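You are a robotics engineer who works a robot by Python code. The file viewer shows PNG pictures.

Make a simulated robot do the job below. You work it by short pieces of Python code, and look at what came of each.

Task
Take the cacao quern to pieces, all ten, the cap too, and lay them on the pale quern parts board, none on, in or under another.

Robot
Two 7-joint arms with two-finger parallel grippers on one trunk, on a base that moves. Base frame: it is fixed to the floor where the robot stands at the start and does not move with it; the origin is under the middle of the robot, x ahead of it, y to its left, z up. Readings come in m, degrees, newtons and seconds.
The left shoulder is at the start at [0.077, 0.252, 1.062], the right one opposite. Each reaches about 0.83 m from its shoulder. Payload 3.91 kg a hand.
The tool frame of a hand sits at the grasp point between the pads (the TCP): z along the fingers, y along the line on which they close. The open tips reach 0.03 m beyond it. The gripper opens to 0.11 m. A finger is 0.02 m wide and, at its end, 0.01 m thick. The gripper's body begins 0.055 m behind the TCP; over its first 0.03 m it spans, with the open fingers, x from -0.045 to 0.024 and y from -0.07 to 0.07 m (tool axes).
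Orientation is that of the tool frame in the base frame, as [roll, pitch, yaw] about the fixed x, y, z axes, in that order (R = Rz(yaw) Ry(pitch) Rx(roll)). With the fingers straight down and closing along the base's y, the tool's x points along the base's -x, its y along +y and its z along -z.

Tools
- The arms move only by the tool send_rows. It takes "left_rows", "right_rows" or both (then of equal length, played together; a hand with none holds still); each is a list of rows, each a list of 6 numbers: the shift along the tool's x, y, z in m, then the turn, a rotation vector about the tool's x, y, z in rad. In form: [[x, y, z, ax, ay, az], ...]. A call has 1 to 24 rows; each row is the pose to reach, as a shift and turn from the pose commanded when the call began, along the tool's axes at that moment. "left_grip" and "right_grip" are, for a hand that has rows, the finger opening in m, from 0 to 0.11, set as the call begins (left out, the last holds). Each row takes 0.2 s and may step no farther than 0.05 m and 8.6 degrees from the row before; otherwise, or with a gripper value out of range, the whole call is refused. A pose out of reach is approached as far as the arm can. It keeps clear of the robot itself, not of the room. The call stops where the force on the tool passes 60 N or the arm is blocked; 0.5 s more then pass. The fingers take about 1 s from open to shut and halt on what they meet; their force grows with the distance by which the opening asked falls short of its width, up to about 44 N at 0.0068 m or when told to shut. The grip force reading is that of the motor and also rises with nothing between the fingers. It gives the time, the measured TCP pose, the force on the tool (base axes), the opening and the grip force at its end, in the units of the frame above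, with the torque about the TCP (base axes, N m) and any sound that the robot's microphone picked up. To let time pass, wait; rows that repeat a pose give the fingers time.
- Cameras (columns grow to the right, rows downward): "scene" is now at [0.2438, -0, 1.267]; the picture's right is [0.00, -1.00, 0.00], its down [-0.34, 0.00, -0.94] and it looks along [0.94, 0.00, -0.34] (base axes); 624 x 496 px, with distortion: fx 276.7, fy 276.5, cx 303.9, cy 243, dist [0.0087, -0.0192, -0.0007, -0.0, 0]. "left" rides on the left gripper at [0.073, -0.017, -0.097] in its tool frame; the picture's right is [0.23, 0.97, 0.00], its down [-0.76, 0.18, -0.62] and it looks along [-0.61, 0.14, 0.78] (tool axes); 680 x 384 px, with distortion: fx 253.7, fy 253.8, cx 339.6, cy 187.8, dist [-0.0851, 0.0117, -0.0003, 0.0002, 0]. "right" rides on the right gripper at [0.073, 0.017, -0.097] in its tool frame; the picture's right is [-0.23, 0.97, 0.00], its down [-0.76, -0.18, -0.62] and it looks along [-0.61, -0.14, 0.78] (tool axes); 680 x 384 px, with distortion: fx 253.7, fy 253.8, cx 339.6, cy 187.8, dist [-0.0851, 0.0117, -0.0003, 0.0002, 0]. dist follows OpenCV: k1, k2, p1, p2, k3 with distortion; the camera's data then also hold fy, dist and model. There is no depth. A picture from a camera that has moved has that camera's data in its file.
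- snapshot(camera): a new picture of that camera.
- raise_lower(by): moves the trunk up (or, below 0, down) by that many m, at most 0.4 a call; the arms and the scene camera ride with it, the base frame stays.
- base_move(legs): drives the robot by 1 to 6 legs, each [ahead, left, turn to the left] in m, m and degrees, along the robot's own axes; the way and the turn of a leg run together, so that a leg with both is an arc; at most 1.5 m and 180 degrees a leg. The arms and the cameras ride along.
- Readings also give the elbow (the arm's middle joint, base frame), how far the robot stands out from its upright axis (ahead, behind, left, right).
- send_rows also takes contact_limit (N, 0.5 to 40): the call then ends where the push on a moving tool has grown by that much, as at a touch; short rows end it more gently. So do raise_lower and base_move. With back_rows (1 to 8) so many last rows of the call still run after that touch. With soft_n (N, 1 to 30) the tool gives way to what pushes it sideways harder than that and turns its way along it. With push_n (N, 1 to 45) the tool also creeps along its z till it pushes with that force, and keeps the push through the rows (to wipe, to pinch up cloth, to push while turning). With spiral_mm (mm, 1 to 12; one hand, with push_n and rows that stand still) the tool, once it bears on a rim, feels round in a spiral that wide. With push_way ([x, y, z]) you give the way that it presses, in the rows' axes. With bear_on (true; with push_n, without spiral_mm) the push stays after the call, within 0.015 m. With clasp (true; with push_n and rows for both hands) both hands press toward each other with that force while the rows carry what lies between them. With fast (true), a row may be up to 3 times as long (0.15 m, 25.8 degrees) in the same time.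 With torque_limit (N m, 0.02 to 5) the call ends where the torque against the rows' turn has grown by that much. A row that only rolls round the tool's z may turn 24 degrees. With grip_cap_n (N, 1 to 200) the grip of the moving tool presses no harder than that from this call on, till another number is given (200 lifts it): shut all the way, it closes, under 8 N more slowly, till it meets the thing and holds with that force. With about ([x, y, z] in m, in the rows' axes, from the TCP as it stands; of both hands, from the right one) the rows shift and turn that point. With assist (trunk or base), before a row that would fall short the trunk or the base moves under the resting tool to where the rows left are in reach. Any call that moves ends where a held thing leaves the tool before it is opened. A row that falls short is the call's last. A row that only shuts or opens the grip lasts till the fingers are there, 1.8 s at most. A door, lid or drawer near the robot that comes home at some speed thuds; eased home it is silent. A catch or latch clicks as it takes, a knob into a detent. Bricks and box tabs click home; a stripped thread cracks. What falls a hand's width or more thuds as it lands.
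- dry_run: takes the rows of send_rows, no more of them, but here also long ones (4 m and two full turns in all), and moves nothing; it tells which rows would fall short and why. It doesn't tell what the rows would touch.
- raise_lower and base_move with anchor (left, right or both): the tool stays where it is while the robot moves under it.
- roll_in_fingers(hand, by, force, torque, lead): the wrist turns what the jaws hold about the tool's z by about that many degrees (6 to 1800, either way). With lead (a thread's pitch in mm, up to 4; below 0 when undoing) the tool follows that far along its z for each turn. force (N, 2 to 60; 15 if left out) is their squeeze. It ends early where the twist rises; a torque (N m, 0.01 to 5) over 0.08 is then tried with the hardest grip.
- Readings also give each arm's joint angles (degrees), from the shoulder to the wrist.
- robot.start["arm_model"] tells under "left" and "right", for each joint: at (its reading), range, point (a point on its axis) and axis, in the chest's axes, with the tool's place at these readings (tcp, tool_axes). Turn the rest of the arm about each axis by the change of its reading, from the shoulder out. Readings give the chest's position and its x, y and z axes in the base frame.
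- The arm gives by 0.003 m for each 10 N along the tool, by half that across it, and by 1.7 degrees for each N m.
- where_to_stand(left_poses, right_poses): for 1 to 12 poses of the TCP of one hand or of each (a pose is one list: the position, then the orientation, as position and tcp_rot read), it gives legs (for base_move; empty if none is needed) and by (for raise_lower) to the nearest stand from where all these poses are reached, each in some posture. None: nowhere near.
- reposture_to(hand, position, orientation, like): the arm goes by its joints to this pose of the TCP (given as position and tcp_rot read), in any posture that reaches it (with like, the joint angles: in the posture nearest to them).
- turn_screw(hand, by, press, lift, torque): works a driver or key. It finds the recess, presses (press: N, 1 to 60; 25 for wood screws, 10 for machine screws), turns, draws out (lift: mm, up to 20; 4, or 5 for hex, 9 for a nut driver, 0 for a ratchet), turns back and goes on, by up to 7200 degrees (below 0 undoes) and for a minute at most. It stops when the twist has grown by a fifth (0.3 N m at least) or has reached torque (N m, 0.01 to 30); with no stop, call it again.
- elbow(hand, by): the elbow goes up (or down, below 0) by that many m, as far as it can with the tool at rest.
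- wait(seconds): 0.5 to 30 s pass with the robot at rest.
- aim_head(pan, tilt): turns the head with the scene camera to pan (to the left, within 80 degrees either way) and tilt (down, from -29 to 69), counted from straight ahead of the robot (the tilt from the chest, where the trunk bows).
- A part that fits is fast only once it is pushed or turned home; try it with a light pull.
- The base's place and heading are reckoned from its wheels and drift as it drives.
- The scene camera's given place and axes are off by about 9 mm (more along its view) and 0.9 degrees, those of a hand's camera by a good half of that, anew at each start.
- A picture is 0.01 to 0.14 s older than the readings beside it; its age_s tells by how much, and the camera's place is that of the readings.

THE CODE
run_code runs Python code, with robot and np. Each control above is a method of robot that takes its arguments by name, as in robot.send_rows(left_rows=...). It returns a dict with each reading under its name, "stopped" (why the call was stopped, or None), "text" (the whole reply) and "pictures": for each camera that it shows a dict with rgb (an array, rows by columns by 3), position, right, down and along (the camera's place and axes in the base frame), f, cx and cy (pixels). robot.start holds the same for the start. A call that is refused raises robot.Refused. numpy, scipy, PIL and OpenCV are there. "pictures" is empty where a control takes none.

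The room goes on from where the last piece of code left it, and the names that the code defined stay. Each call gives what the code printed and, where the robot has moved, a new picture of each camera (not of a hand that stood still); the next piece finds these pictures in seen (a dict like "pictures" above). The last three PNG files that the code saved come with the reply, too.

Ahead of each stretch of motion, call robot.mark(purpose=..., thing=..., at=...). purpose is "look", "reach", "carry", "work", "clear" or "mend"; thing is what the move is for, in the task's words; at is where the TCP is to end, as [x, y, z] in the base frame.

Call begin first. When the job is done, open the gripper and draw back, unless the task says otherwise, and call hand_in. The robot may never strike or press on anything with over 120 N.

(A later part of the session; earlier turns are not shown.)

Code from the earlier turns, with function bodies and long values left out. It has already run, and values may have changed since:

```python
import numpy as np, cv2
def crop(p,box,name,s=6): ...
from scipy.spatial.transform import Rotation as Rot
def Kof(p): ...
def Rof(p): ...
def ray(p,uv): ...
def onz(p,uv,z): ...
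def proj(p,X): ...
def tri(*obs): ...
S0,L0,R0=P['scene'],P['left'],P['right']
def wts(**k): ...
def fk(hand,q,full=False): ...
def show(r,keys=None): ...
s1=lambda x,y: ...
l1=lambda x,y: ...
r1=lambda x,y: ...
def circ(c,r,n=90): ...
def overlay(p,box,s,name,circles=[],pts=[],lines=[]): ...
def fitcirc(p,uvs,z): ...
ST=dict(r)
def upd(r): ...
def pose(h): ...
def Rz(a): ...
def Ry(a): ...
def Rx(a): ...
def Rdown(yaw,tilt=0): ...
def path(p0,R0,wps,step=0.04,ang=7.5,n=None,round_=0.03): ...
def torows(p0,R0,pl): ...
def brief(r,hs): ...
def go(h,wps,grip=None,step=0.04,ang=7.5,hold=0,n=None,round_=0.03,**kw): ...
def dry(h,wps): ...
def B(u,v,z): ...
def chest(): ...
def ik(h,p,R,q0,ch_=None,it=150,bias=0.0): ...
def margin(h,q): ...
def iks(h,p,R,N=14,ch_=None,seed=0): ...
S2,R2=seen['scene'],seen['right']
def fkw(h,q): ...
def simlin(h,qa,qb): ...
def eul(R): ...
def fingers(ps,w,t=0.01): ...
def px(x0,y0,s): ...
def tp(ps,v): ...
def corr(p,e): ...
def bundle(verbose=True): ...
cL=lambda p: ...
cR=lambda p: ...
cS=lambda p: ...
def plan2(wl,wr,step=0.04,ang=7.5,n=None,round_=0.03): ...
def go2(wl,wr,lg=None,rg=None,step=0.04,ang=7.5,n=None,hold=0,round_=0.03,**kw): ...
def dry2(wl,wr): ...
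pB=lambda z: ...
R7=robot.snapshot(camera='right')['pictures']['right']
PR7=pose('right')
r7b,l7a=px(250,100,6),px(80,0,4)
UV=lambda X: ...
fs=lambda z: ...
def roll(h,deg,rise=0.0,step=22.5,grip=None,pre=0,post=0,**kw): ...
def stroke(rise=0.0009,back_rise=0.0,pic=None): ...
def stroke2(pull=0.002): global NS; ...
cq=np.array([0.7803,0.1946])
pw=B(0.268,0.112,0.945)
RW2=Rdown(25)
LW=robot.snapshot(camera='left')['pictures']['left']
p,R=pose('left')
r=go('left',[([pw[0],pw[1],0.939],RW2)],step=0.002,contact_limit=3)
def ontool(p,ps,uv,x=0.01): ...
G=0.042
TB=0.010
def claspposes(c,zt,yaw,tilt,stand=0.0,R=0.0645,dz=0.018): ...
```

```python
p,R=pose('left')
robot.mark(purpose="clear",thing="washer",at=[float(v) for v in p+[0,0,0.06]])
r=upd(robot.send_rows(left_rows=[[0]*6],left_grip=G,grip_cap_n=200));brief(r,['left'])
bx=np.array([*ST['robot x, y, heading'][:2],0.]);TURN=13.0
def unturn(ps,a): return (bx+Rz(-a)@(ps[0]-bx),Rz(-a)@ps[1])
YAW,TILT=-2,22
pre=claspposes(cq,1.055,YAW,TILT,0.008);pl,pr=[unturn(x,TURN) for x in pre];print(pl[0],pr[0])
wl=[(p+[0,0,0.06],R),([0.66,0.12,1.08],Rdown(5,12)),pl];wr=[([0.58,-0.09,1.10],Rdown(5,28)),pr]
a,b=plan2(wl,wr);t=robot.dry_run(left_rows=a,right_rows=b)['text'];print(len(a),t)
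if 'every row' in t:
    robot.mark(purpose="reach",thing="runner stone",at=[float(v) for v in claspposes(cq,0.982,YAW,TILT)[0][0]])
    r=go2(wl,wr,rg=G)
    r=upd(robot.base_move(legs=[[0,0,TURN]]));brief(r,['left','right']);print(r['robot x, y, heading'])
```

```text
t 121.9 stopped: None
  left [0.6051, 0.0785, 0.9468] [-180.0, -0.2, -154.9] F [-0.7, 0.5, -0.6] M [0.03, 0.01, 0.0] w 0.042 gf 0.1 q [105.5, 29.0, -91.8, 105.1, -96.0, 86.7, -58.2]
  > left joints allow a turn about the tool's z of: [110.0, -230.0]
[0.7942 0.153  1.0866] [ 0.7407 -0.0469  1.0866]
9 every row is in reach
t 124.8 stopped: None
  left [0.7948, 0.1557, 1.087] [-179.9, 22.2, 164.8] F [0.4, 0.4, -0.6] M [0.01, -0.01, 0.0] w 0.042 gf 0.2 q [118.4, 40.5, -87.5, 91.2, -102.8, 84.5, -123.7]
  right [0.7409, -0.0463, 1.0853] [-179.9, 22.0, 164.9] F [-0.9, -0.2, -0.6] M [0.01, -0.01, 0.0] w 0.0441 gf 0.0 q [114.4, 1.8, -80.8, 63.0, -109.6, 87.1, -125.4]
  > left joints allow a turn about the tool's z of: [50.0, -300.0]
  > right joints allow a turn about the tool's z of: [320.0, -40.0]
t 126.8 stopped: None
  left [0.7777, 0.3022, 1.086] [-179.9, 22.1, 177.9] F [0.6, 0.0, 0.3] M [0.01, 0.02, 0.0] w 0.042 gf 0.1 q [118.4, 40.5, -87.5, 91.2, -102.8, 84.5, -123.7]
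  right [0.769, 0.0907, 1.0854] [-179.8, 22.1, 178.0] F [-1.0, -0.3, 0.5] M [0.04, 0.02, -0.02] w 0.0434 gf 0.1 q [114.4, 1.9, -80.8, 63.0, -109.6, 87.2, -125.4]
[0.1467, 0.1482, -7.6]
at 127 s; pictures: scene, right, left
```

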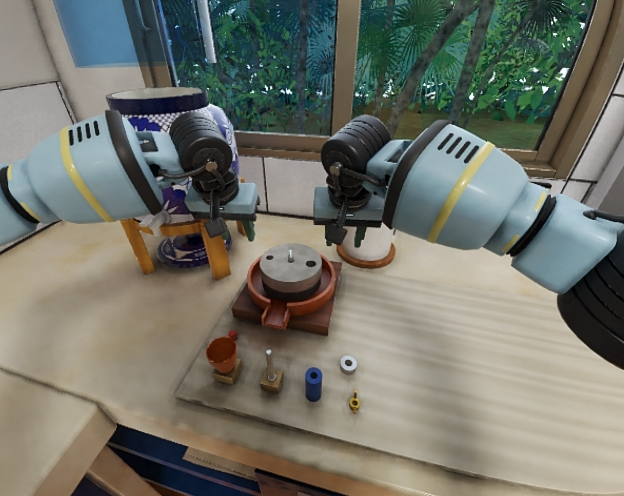

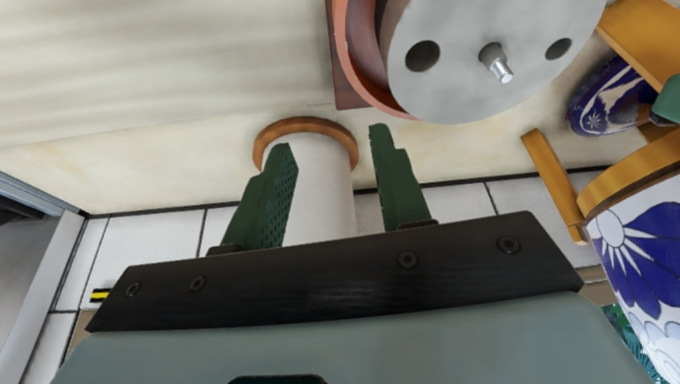

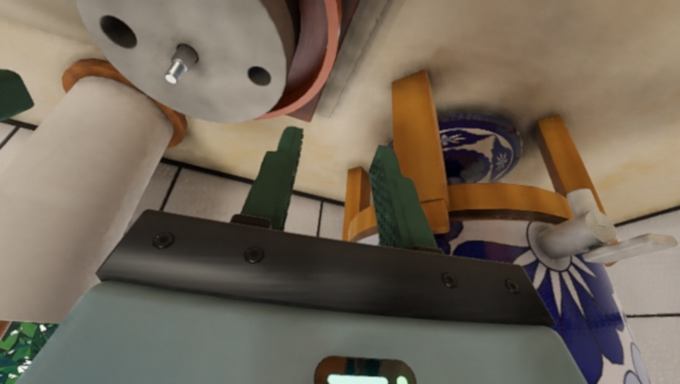

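```python
L26=robot.snapshot(camera='left')['pictures']['left'];PL26=pose('left');R26=robot.snapshot(camera='right')['pictures']['right'];PR26=pose('right');S26=robot.snapshot(camera='scene')['pictures']['scene']
MM=[((*cq,1.006),0.0645),((*cq,1.0316),0.003),((*cq,1.006),0.0065),((*cq,0.973),0.0955),((*cq,0.973),0.0885)]
overlay(cL(L26),(70,0,350,140),5,'a.png',MM);overlay(cR(R26),(330,0,620,140),5,'b.png',MM)
print('leg foot corners',[onz(cL(L26),q,0.90) for q in [(392,82),(428,68)]])
print('leg top',tri((cL(L26),(445,228)),(cS(S26),(202,228))))
crop(S26,(150,170,400,340),'c.png',5)
```

```text
leg foot corners [array([0.8494, 0.3598, 0.9   ]), array([0.8223, 0.3907, 0.9   ])]
leg top (array([0.7462, 0.3452, 1.11  ]), [0.0082, 0.0082])
at 127 s; pictures: a.png, b.png, c.png
```

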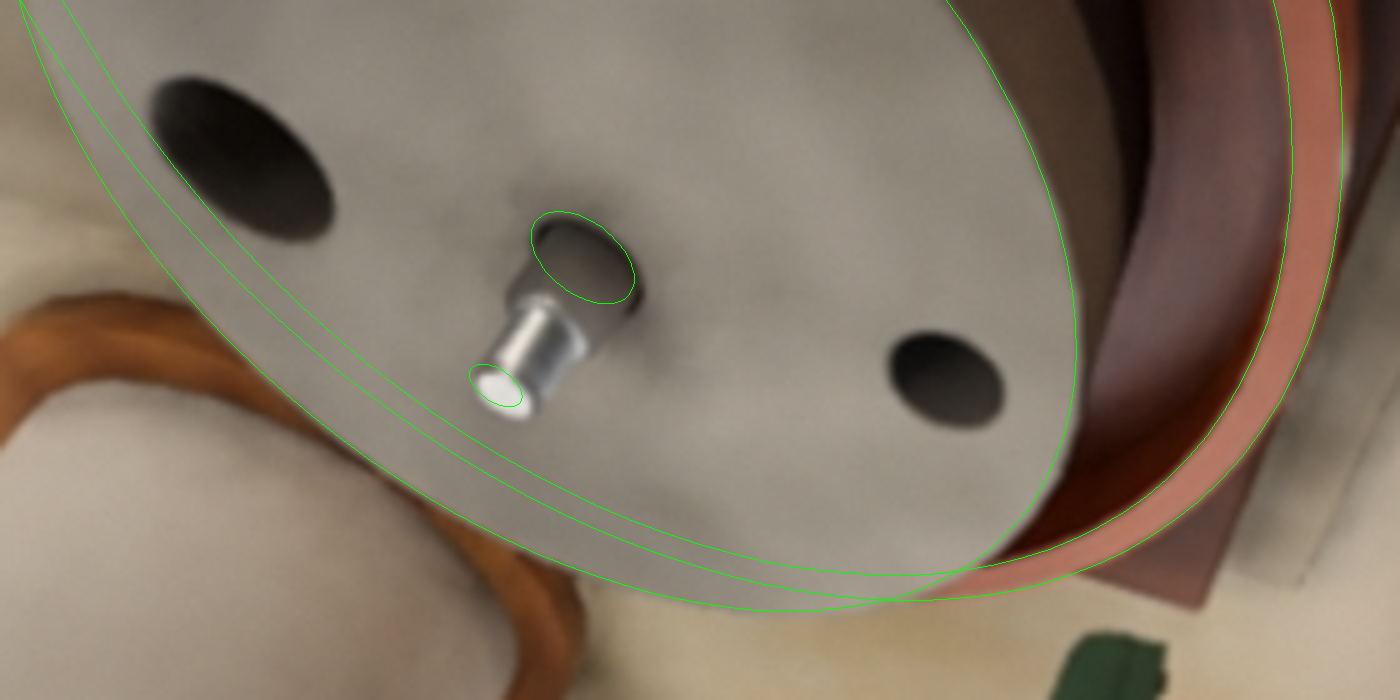

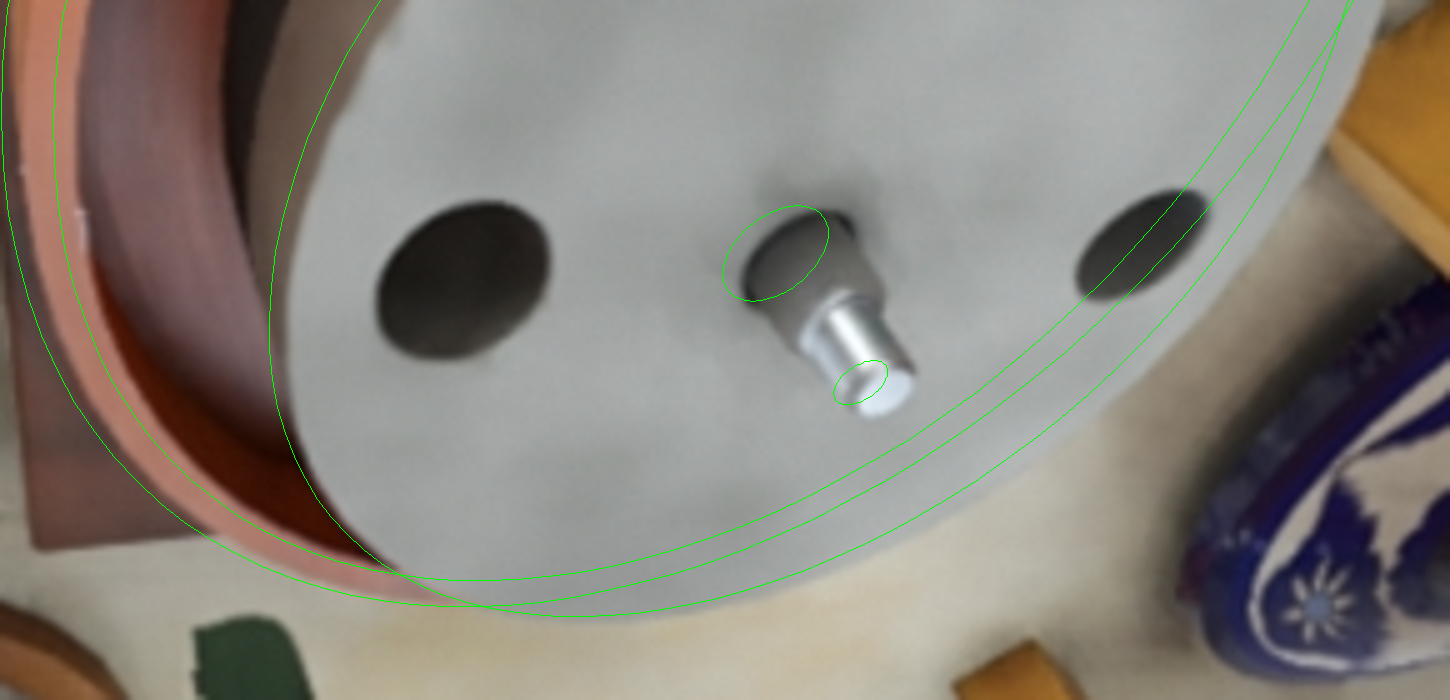

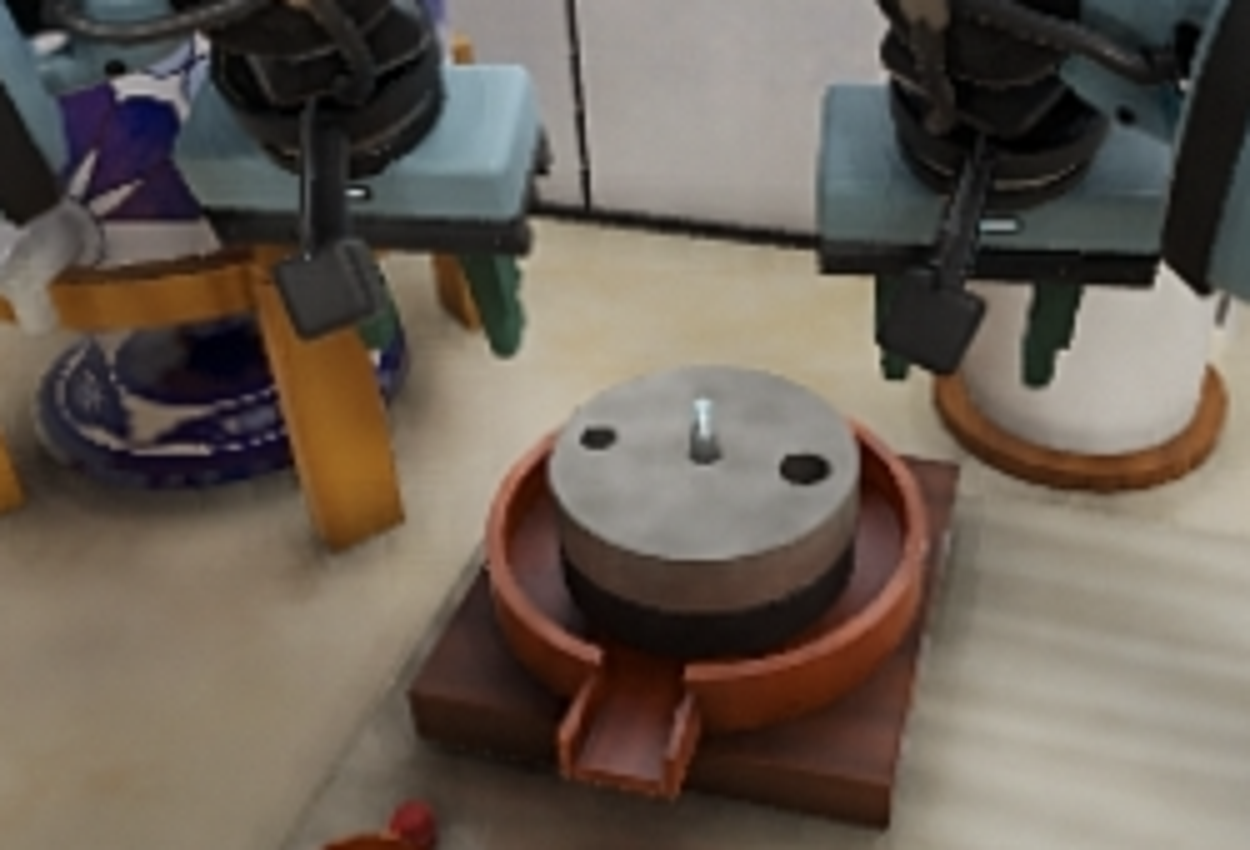

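```python
cq=np.array([0.7808,0.196])
a=claspposes(cq,0.9825,YAW,TILT,0.005)
r=go2([a[0]],[a[1]],step=0.018)
print(pose('left')[0]-a[0][0],pose('right')[0]-a[1][0])
L27=robot.snapshot(camera='left')['pictures']['left'];PL27=pose('left');R27=robot.snapshot(camera='right')['pictures']['right'];PR27=pose('right');S27=robot.snapshot(camera='scene')['pictures']['scene']
crop(L27,(140,30,400,230),'a.png',5);crop(R27,(280,30,540,230),'b.png',5);crop(S27,(210,220,380,330),'c.png',7)
```

```text
t 128.4 stopped: None
  left [0.777, 0.2948, 1.0158] [-179.9, 22.1, 177.9] F [-0.6, 0.0, -0.8] M [0.0, 0.0, -0.04] w 0.042 gf 0.1 q [111.8, 40.4, -90.1, 92.5, -108.5, 78.5, -120.5]
  right [0.7718, 0.097, 1.0135] [180.0, 21.9, 178.0] F [0.1, 0.0, 1.5] M [-0.03, -0.01, -0.01] w 0.0425 gf 0.0 q [108.4, 1.5, -84.5, 63.1, -113.1, 81.2, -123.4]
  > left joints allow a turn about the tool's z of: [50.0, -330.0]
  > right joints allow a turn about the tool's z of: [310.0, -50.0]
[-0.0006 -0.0019  0.0017] [ 0.0012  0.0012 -0.0006]
at 128 s; pictures: scene, right, left, a.png, b.png, c.png
```

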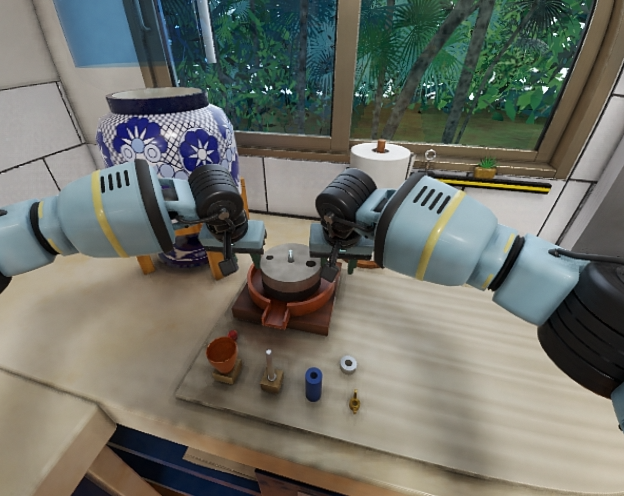

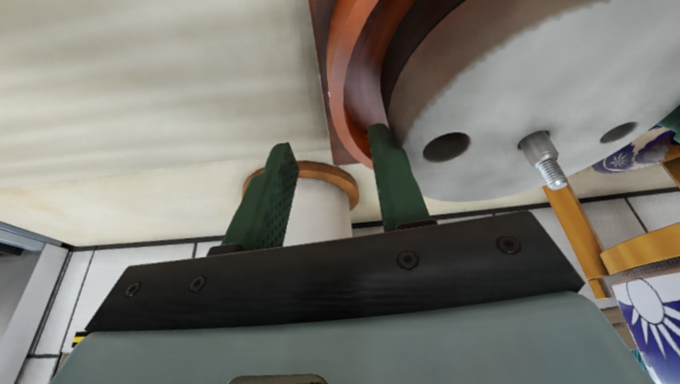

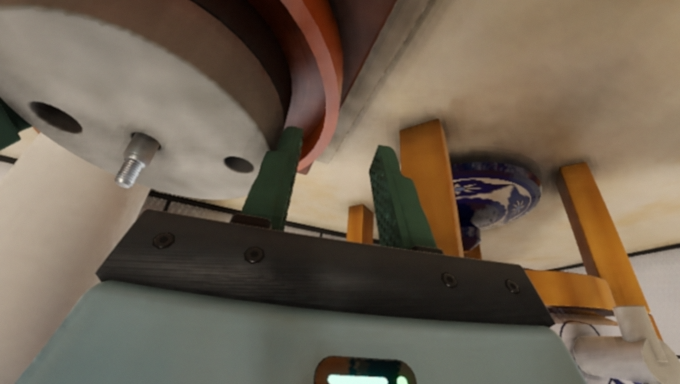

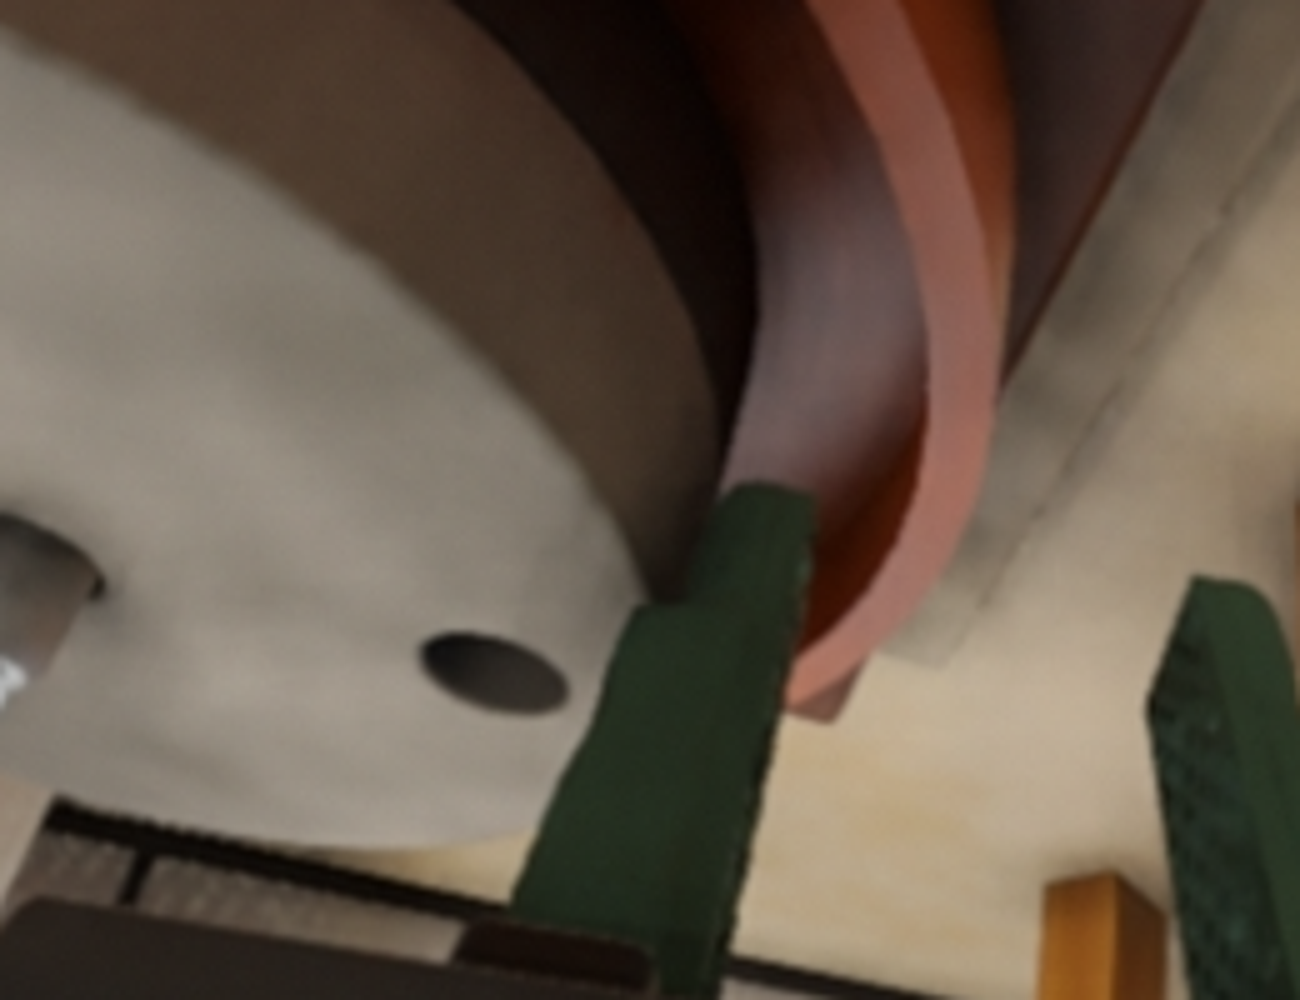

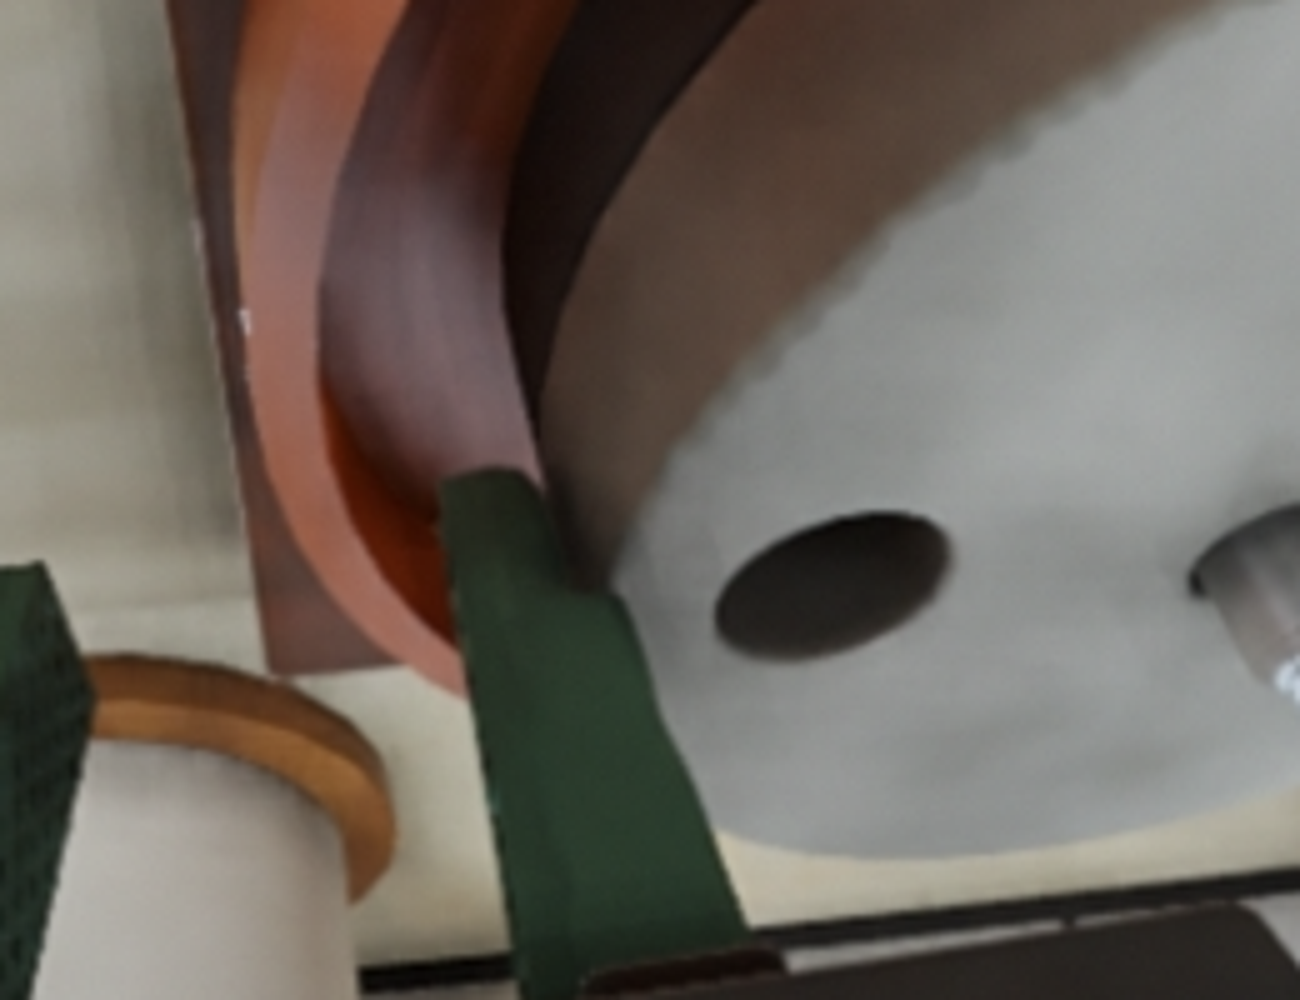

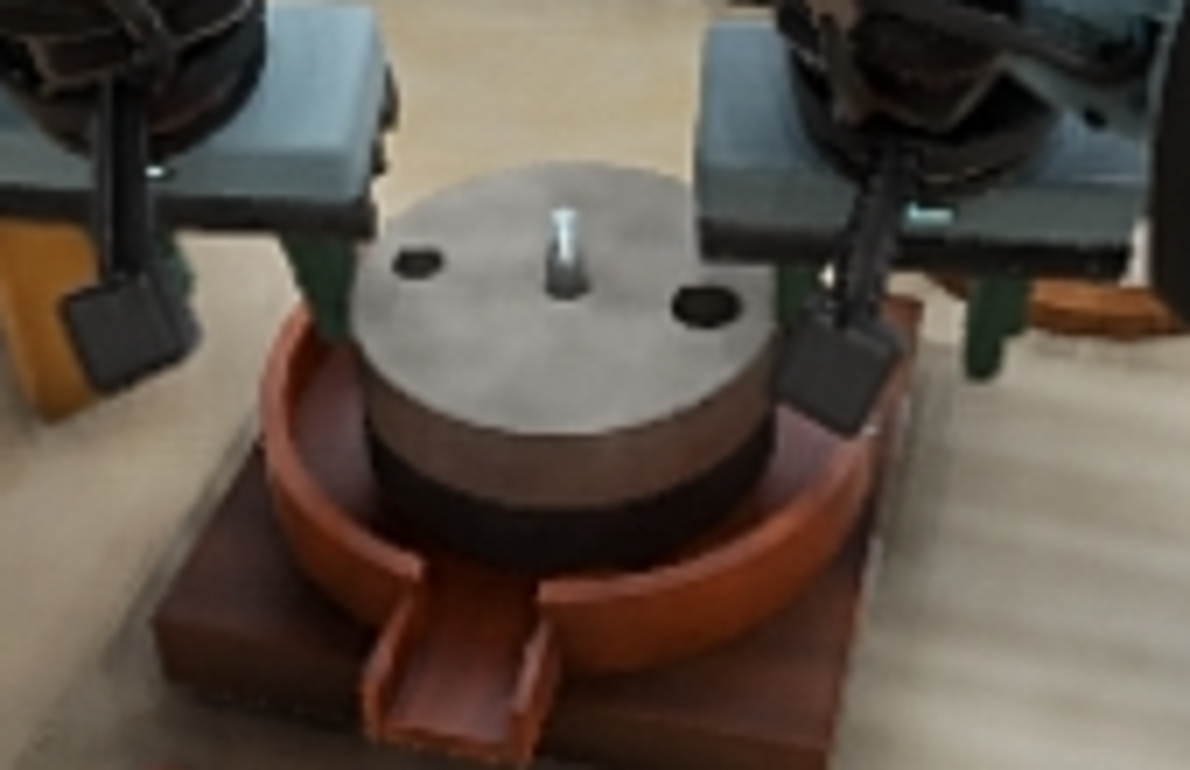

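```python
PN=25
def clasp_move(wps,center,step=0.02,ang=5,hold=0,n=None,round_=0.03,**kw):
    """wps: [(shift of the centre in base axes, yaw turn in deg)]; rows for both hands about the held thing's middle"""
    (pl,Rl),(pr,Rr)=pose('left'),pose('right')
    pth=path(np.zeros(3),np.eye(3),[(np.array(d,float),Rz(a)) for d,a in wps],step,ang,n,round_);pth+=[pth[-1]]*hold
    rows=lambda R0:[[*map(float,R0.T@d),*map(float,R0.T@Rot.from_matrix(Q).as_rotvec())] for d,Q in pth]
    ab=[float(v) for v in Rr.T@(np.array(center)-pr)]
    r=upd(robot.send_rows(left_rows=rows(Rl),right_rows=rows(Rr),about=ab,clasp=True,push_n=PN,**kw));brief(r,['left','right']);return r
def mid(): return (pose('left')[0]+pose('right')[0])/2
robot.mark(purpose="reach",thing="runner stone",at=[float(v) for v in claspposes(cq,0.9825,YAW,TILT)[0][0]])
r=clasp_move([([0,0,0],0)],[*cq,mid()[2]],hold=6)
print(np.linalg.norm(pose('left')[0]-pose('right')[0]),mid())
```

```text
t 130.0 stopped: None
  left [0.7767, 0.2906, 1.0153] [178.9, 22.1, 178.4] F [-2.3, 25.5, 3.8] M [0.24, -0.07, 0.08] w 0.0394 gf 0.0 q [111.9, 39.0, -90.3, 91.8, -109.2, 79.8, -119.2]
  right [0.7719, 0.1011, 1.0135] [-178.7, 21.7, 177.5] F [-3.9, -23.0, 2.4] M [-0.23, 0.01, -0.02] w 0.0398 gf 0.1 q [108.8, -0.3, -85.0, 60.9, -113.4, 82.1, -123.2]
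  > left joints allow a turn about the tool's z of: [50.0, -320.0]
  > right joints allow a turn about the tool's z of: [310.0, -50.0]
0.18956932768778817 [0.7743 0.1959 1.0144]
at 130 s; pictures: scene, right, left
```

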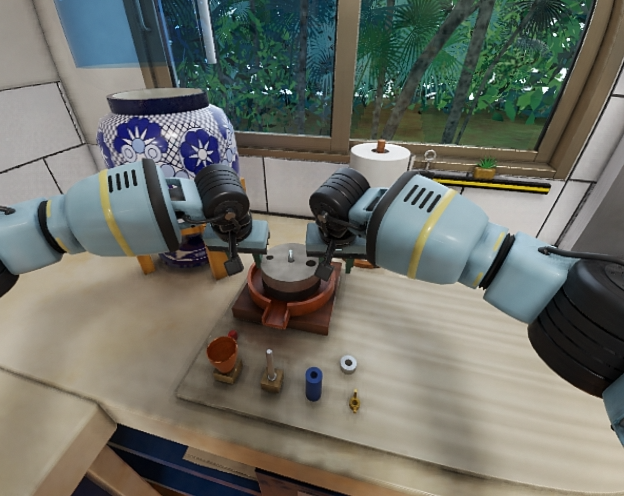

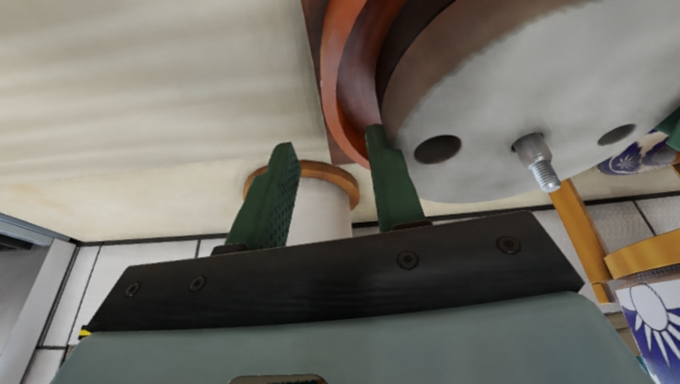

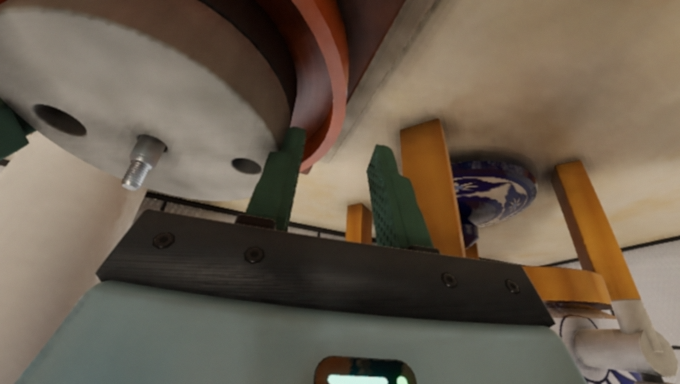

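```python
M0=mid().copy();C0=np.array([*cq,0.991])
robot.mark(purpose="carry",thing="runner stone",at=[float(v) for v in claspposes(B(0.47,0.095,0),0.9185,-20,TILT)[0][0]])
r=clasp_move([([-0.0005,0,0.012],0)],C0,step=0.004,hold=2)
S28=robot.snapshot(camera='scene')['pictures']['scene'];crop(S28,(210,220,380,330),'c.png',7);print(mid()-M0)
```

```text
t 131.4 stopped: None
  left [0.7771, 0.2902, 1.0221] [178.4, 21.7, 178.2] F [-2.9, 26.9, -5.7] M [0.41, 0.02, 0.06] w 0.0394 gf 0.1 q [112.7, 38.7, -90.1, 91.6, -108.4, 81.0, -119.6]
  right [0.7719, 0.1027, 1.021] [-178.3, 21.3, 177.8] F [-5.1, -26.2, -6.8] M [-0.46, 0.11, 0.02] w 0.04 gf 0.1 q [109.6, -0.7, -84.8, 60.5, -112.7, 83.1, -123.6]
  > left joints allow a turn about the tool's z of: [50.0, -320.0]
  > right joints allow a turn about the tool's z of: [310.0, -50.0]
[0.0002 0.0006 0.0071]
at 131 s; pictures: scene, right, left, c.png
```

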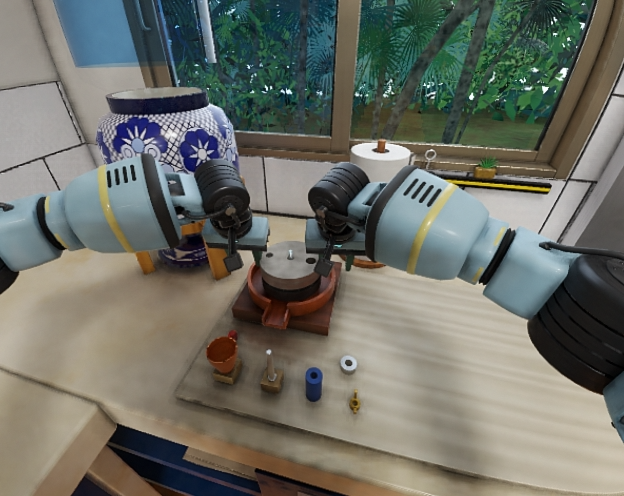

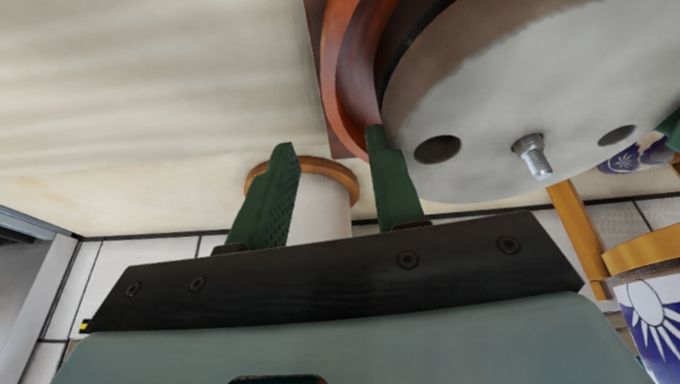

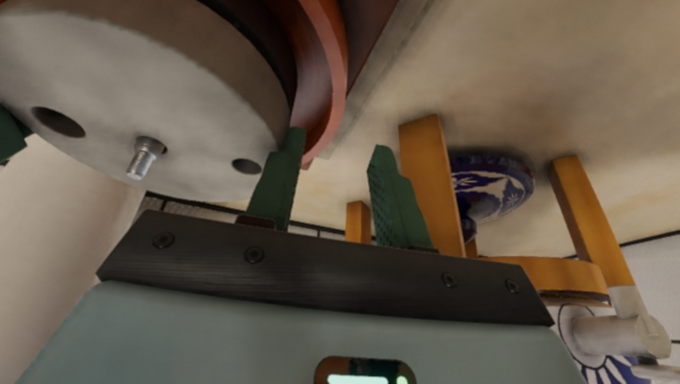

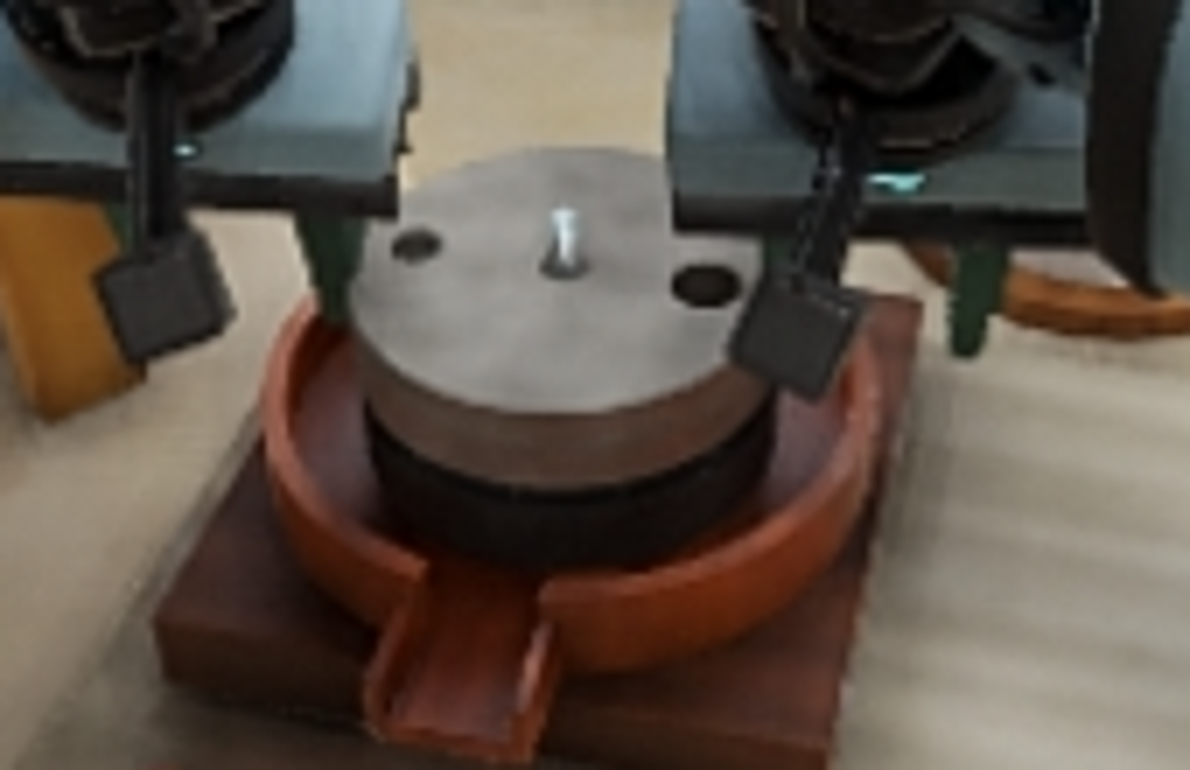

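```python
cen=lambda:C0+(mid()-M0)
r=clasp_move([([-0.0013,0,0.004],0),([-0.0013,0,0.024],0)],cen(),step=0.006,hold=1,round_=0)
print(mid()-M0)
fz=ST['left_force'][2]+ST['right_force'][2];fx=ST['left_force'][0]+ST['right_force'][0]
if r['stopped'] is None and -18<fz<-6:
    r=clasp_move([([np.clip(fx*0.00015,-0.001,0.001),0,0.043],0)],cen(),step=0.008,hold=2);print(mid()-M0)
S29=robot.snapshot(camera='scene')['pictures']['scene'];crop(S29,(210,200,380,330),'c.png',7)
```

```text
t 132.9 stopped: None
  left [0.7767, 0.2896, 1.0471] [178.5, 21.9, 178.5] F [1.5, 24.7, -3.8] M [0.37, 0.05, 0.21] w 0.0395 gf 0.1 q [114.7, 38.6, -88.9, 91.5, -106.7, 83.3, -120.0]
  right [0.7721, 0.1019, 1.0451] [-178.3, 21.6, 177.5] F [-1.4, -24.6, -5.4] M [-0.43, 0.06, -0.08] w 0.0398 gf 0.1 q [111.8, -0.5, -83.7, 60.7, -111.5, 85.0, -123.8]
  > left joints allow a turn about the tool's z of: [50.0, -310.0]
  > right joints allow a turn about the tool's z of: [310.0, -50.0]
[ 0.0001 -0.0001  0.0317]
t 134.7 stopped: None
  left [0.7775, 0.2899, 1.0898] [178.6, 21.9, 178.7] F [1.3, 25.0, -3.9] M [0.37, 0.03, 0.2] w 0.0394 gf 0.0 q [118.3, 37.9, -86.8, 89.9, -103.7, 87.2, -121.8]
  right [0.7714, 0.1004, 1.0886] [-178.4, 21.4, 177.4] F [-0.4, -24.6, -3.8] M [-0.5, 0.05, -0.09] w 0.0398 gf 0.1 q [115.7, -1.3, -81.8, 58.9, -109.0, 88.0, -125.4]
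  > left joints allow a turn about the tool's z of: [50.0, -310.0]
  > right joints allow a turn about the tool's z of: [320.0, -40.0]
[ 0.0001 -0.0007  0.0748]
at 135 s; pictures: scene, right, left, c.png
```

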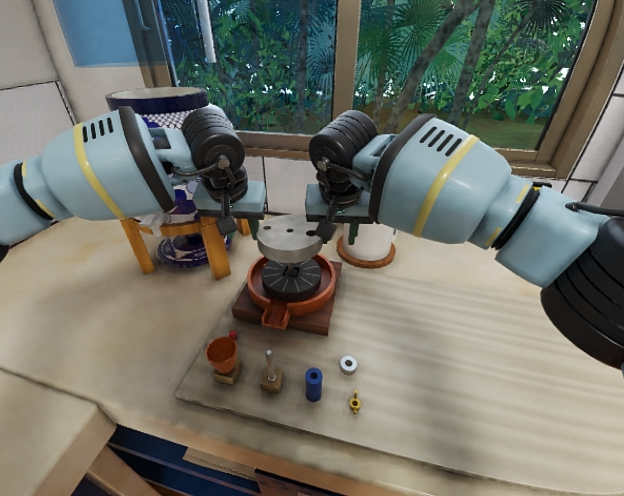

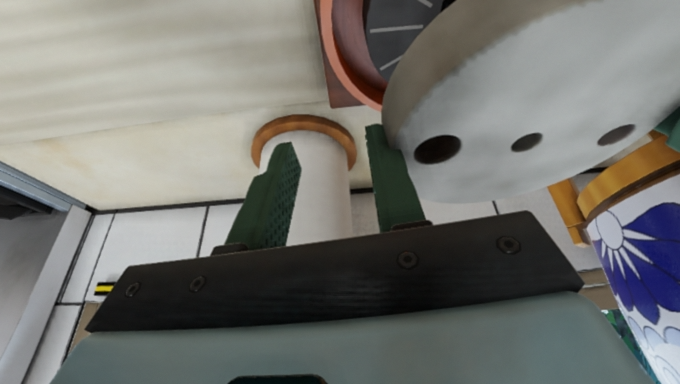

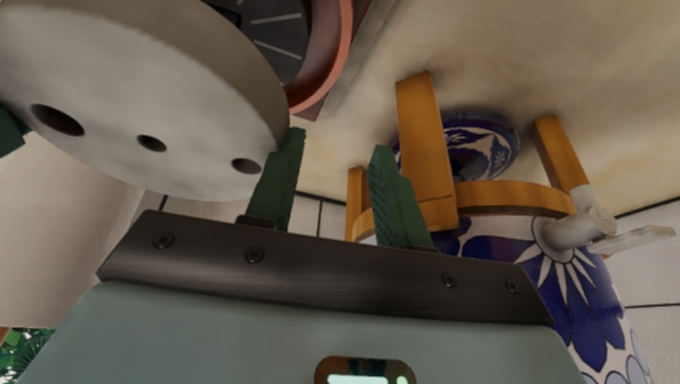

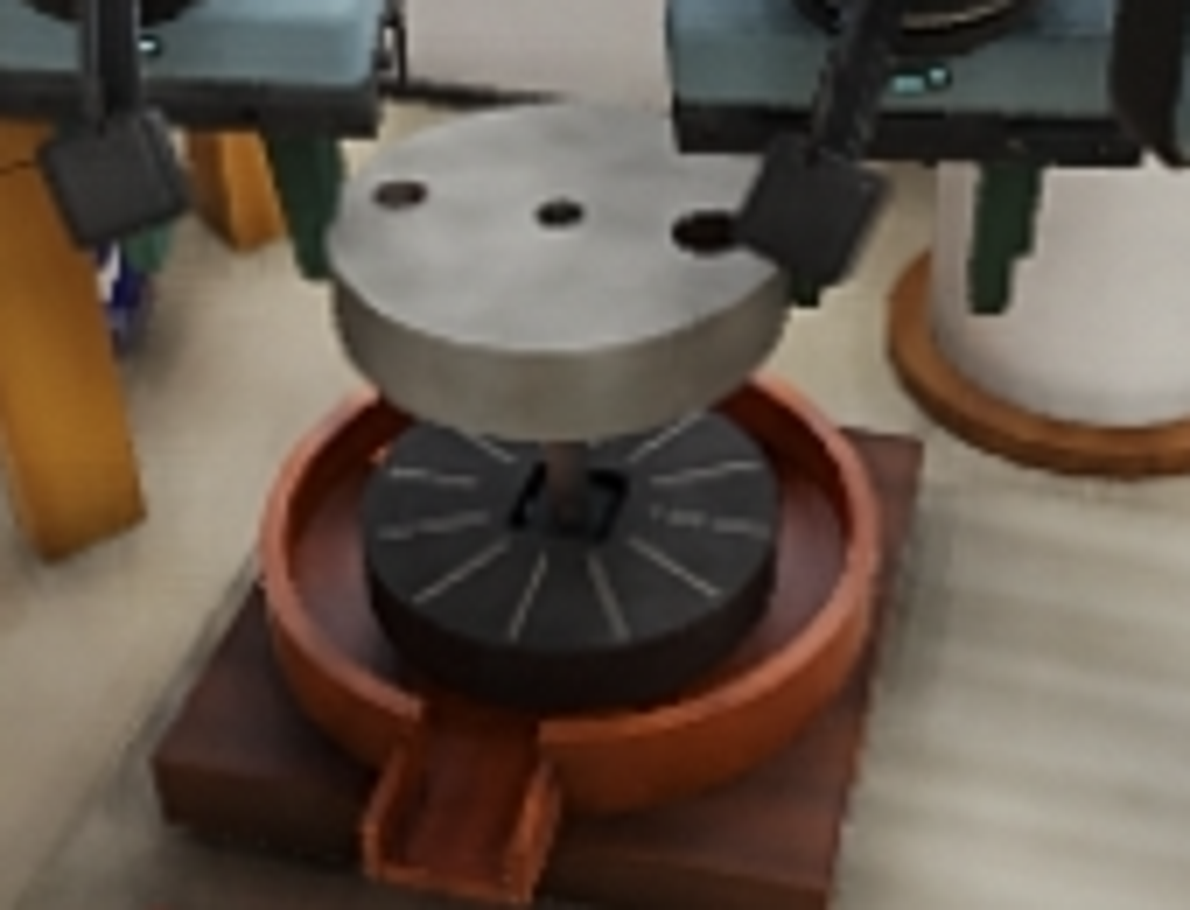

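```python
def clasp_dry(wps,center,step=0.03,ang=5):
    pth=path(np.zeros(3),np.eye(3),[(np.array(d,float),Rz(a)) for d,a in wps],step,ang)
    out={}
    for h in['left','right']:
        p,R=pose(h);out[h+'_rows']=torows(p,R,[(center+d+Q@(p-center),Q@R) for d,Q in pth])
    t=robot.dry_run(**out)['text'];print(len(pth),t);return 'every row' in t
c=cen();tg=B(0.475,0.095,0.912+0.015);print(c,tg)
D=tg-c
wps=[([D[0]*0.45,D[1]*0.45,0.0],-9),([D[0],D[1],D[2]+0.06],-20),([D[0],D[1],D[2]+0.014],-20)]
if clasp_dry(wps+[(D,-20)],c):
    r=clasp_move(wps,c,step=0.028,hold=1,round_=0.04);print(mid()-M0,cen())
```

```text
[0.781  0.1953 1.0658] [ 0.5522 -0.1215  0.927 ]
16 every row is in reach
t 138.7 stopped: None
  left [0.5555, -0.0687, 0.9734] [-178.2, 22.3, 157.9] F [4.6, 21.6, 2.8] M [-1.19, 0.51, -0.65] w 0.0421 gf 0.1 q [109.1, -9.2, -94.7, 87.5, -114.1, 81.2, -95.5]
  right [0.5248, -0.1696, 0.9597] [178.0, 21.1, 157.6] F [-5.7, -22.0, -1.8] M [1.26, -0.5, 0.43] w 0.0428 gf 0.0 q [96.8, 63.3, -84.5, 134.6, -120.9, 85.8, -93.6]
  > left joints allow a turn about the tool's z of: [80.0, -50.0]
  > right joints allow a turn about the tool's z of: [280.0, -80.0]
  > heard: thud
[-0.2341 -0.315  -0.0479] [ 0.5467 -0.119   0.9431]
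at 139 s; pictures: scene, right, left
```

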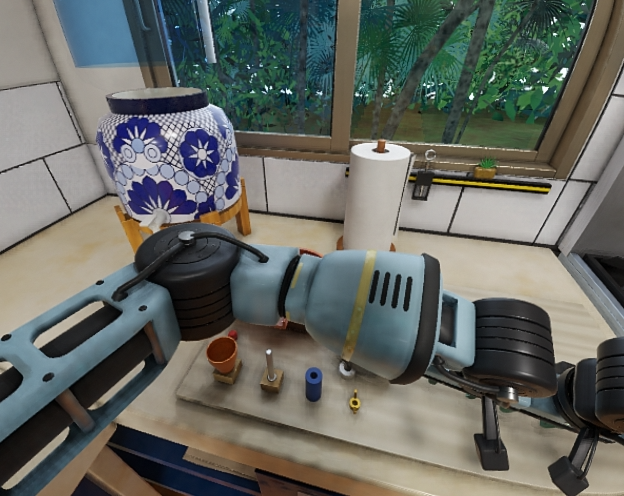

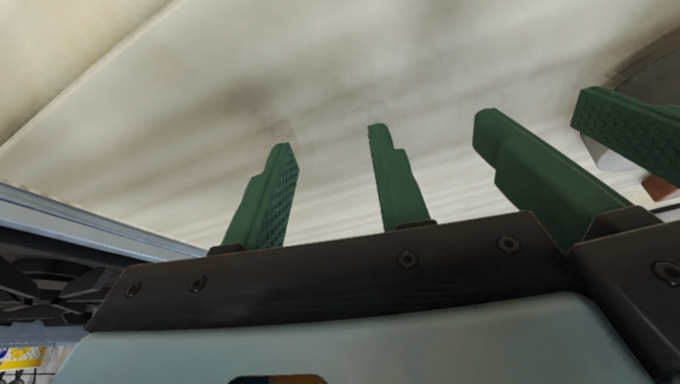

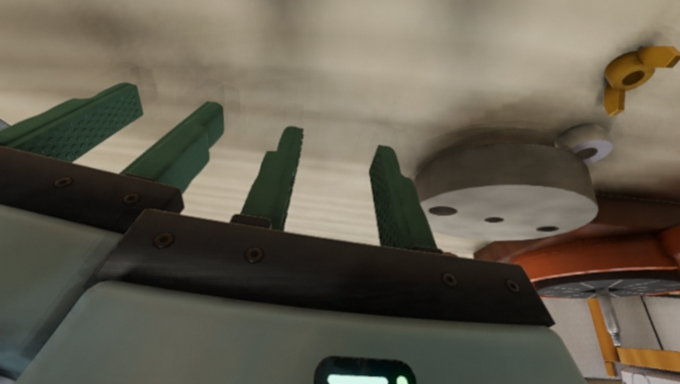

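```python
L30=seen['left'];PL30=pose('left')
(pl,Rl),(pr,Rr)=pose('left'),pose('right');y=Rl[:,1]*[1,1,0]
robot.mark(purpose="mend",thing="runner stone",at=[float(v) for v in pl+0.05*y+[0.03,0.05,0.14]])
RT=Rdown(-15,TILT)
r=go2([(pl+0.008*y+[0,0,0.015],Rl),(pl+0.015*y+[0,0,0.08],Rl),(np.array([0.61,0.10,1.11]),RT)],[(pr-0.015*y+[0,0,0.015],Rr),(pr-0.03*y+[0,0,0.08],Rr),(np.array([0.56,-0.12,1.11]),RT)],step=0.03)
L31=robot.snapshot(camera='left')['pictures']['left'];PL31=pose('left');R31=robot.snapshot(camera='right')['pictures']['right'];PR31=pose('right');S31=robot.snapshot(camera='scene')['pictures']['scene']
crop(L30,(400,100,640,300),'a.png',5)
```

```text
t 141.0 stopped: None
  left [0.6001, 0.0933, 1.113] [178.3, 22.4, 165.1] F [0.3, -0.1, 1.1] M [0.0, 0.01, 0.0] w 0.0421 gf 0.0 q [121.4, 15.7, -83.4, 107.2, -100.1, 95.4, -96.5]
  right [0.5619, -0.1078, 1.1105] [-178.0, 21.8, 165.5] F [0.5, 0.6, 0.1] M [0.01, 0.01, -0.05] w 0.0428 gf 0.0 q [114.4, 46.5, -74.8, 125.2, -100.3, 102.9, -97.5]
  > left joints allow a turn about the tool's z of: [70.0, -270.0]
  > right joints allow a turn about the tool's z of: [270.0, -70.0]
at 141 s; pictures: scene, right, left, a.png
```

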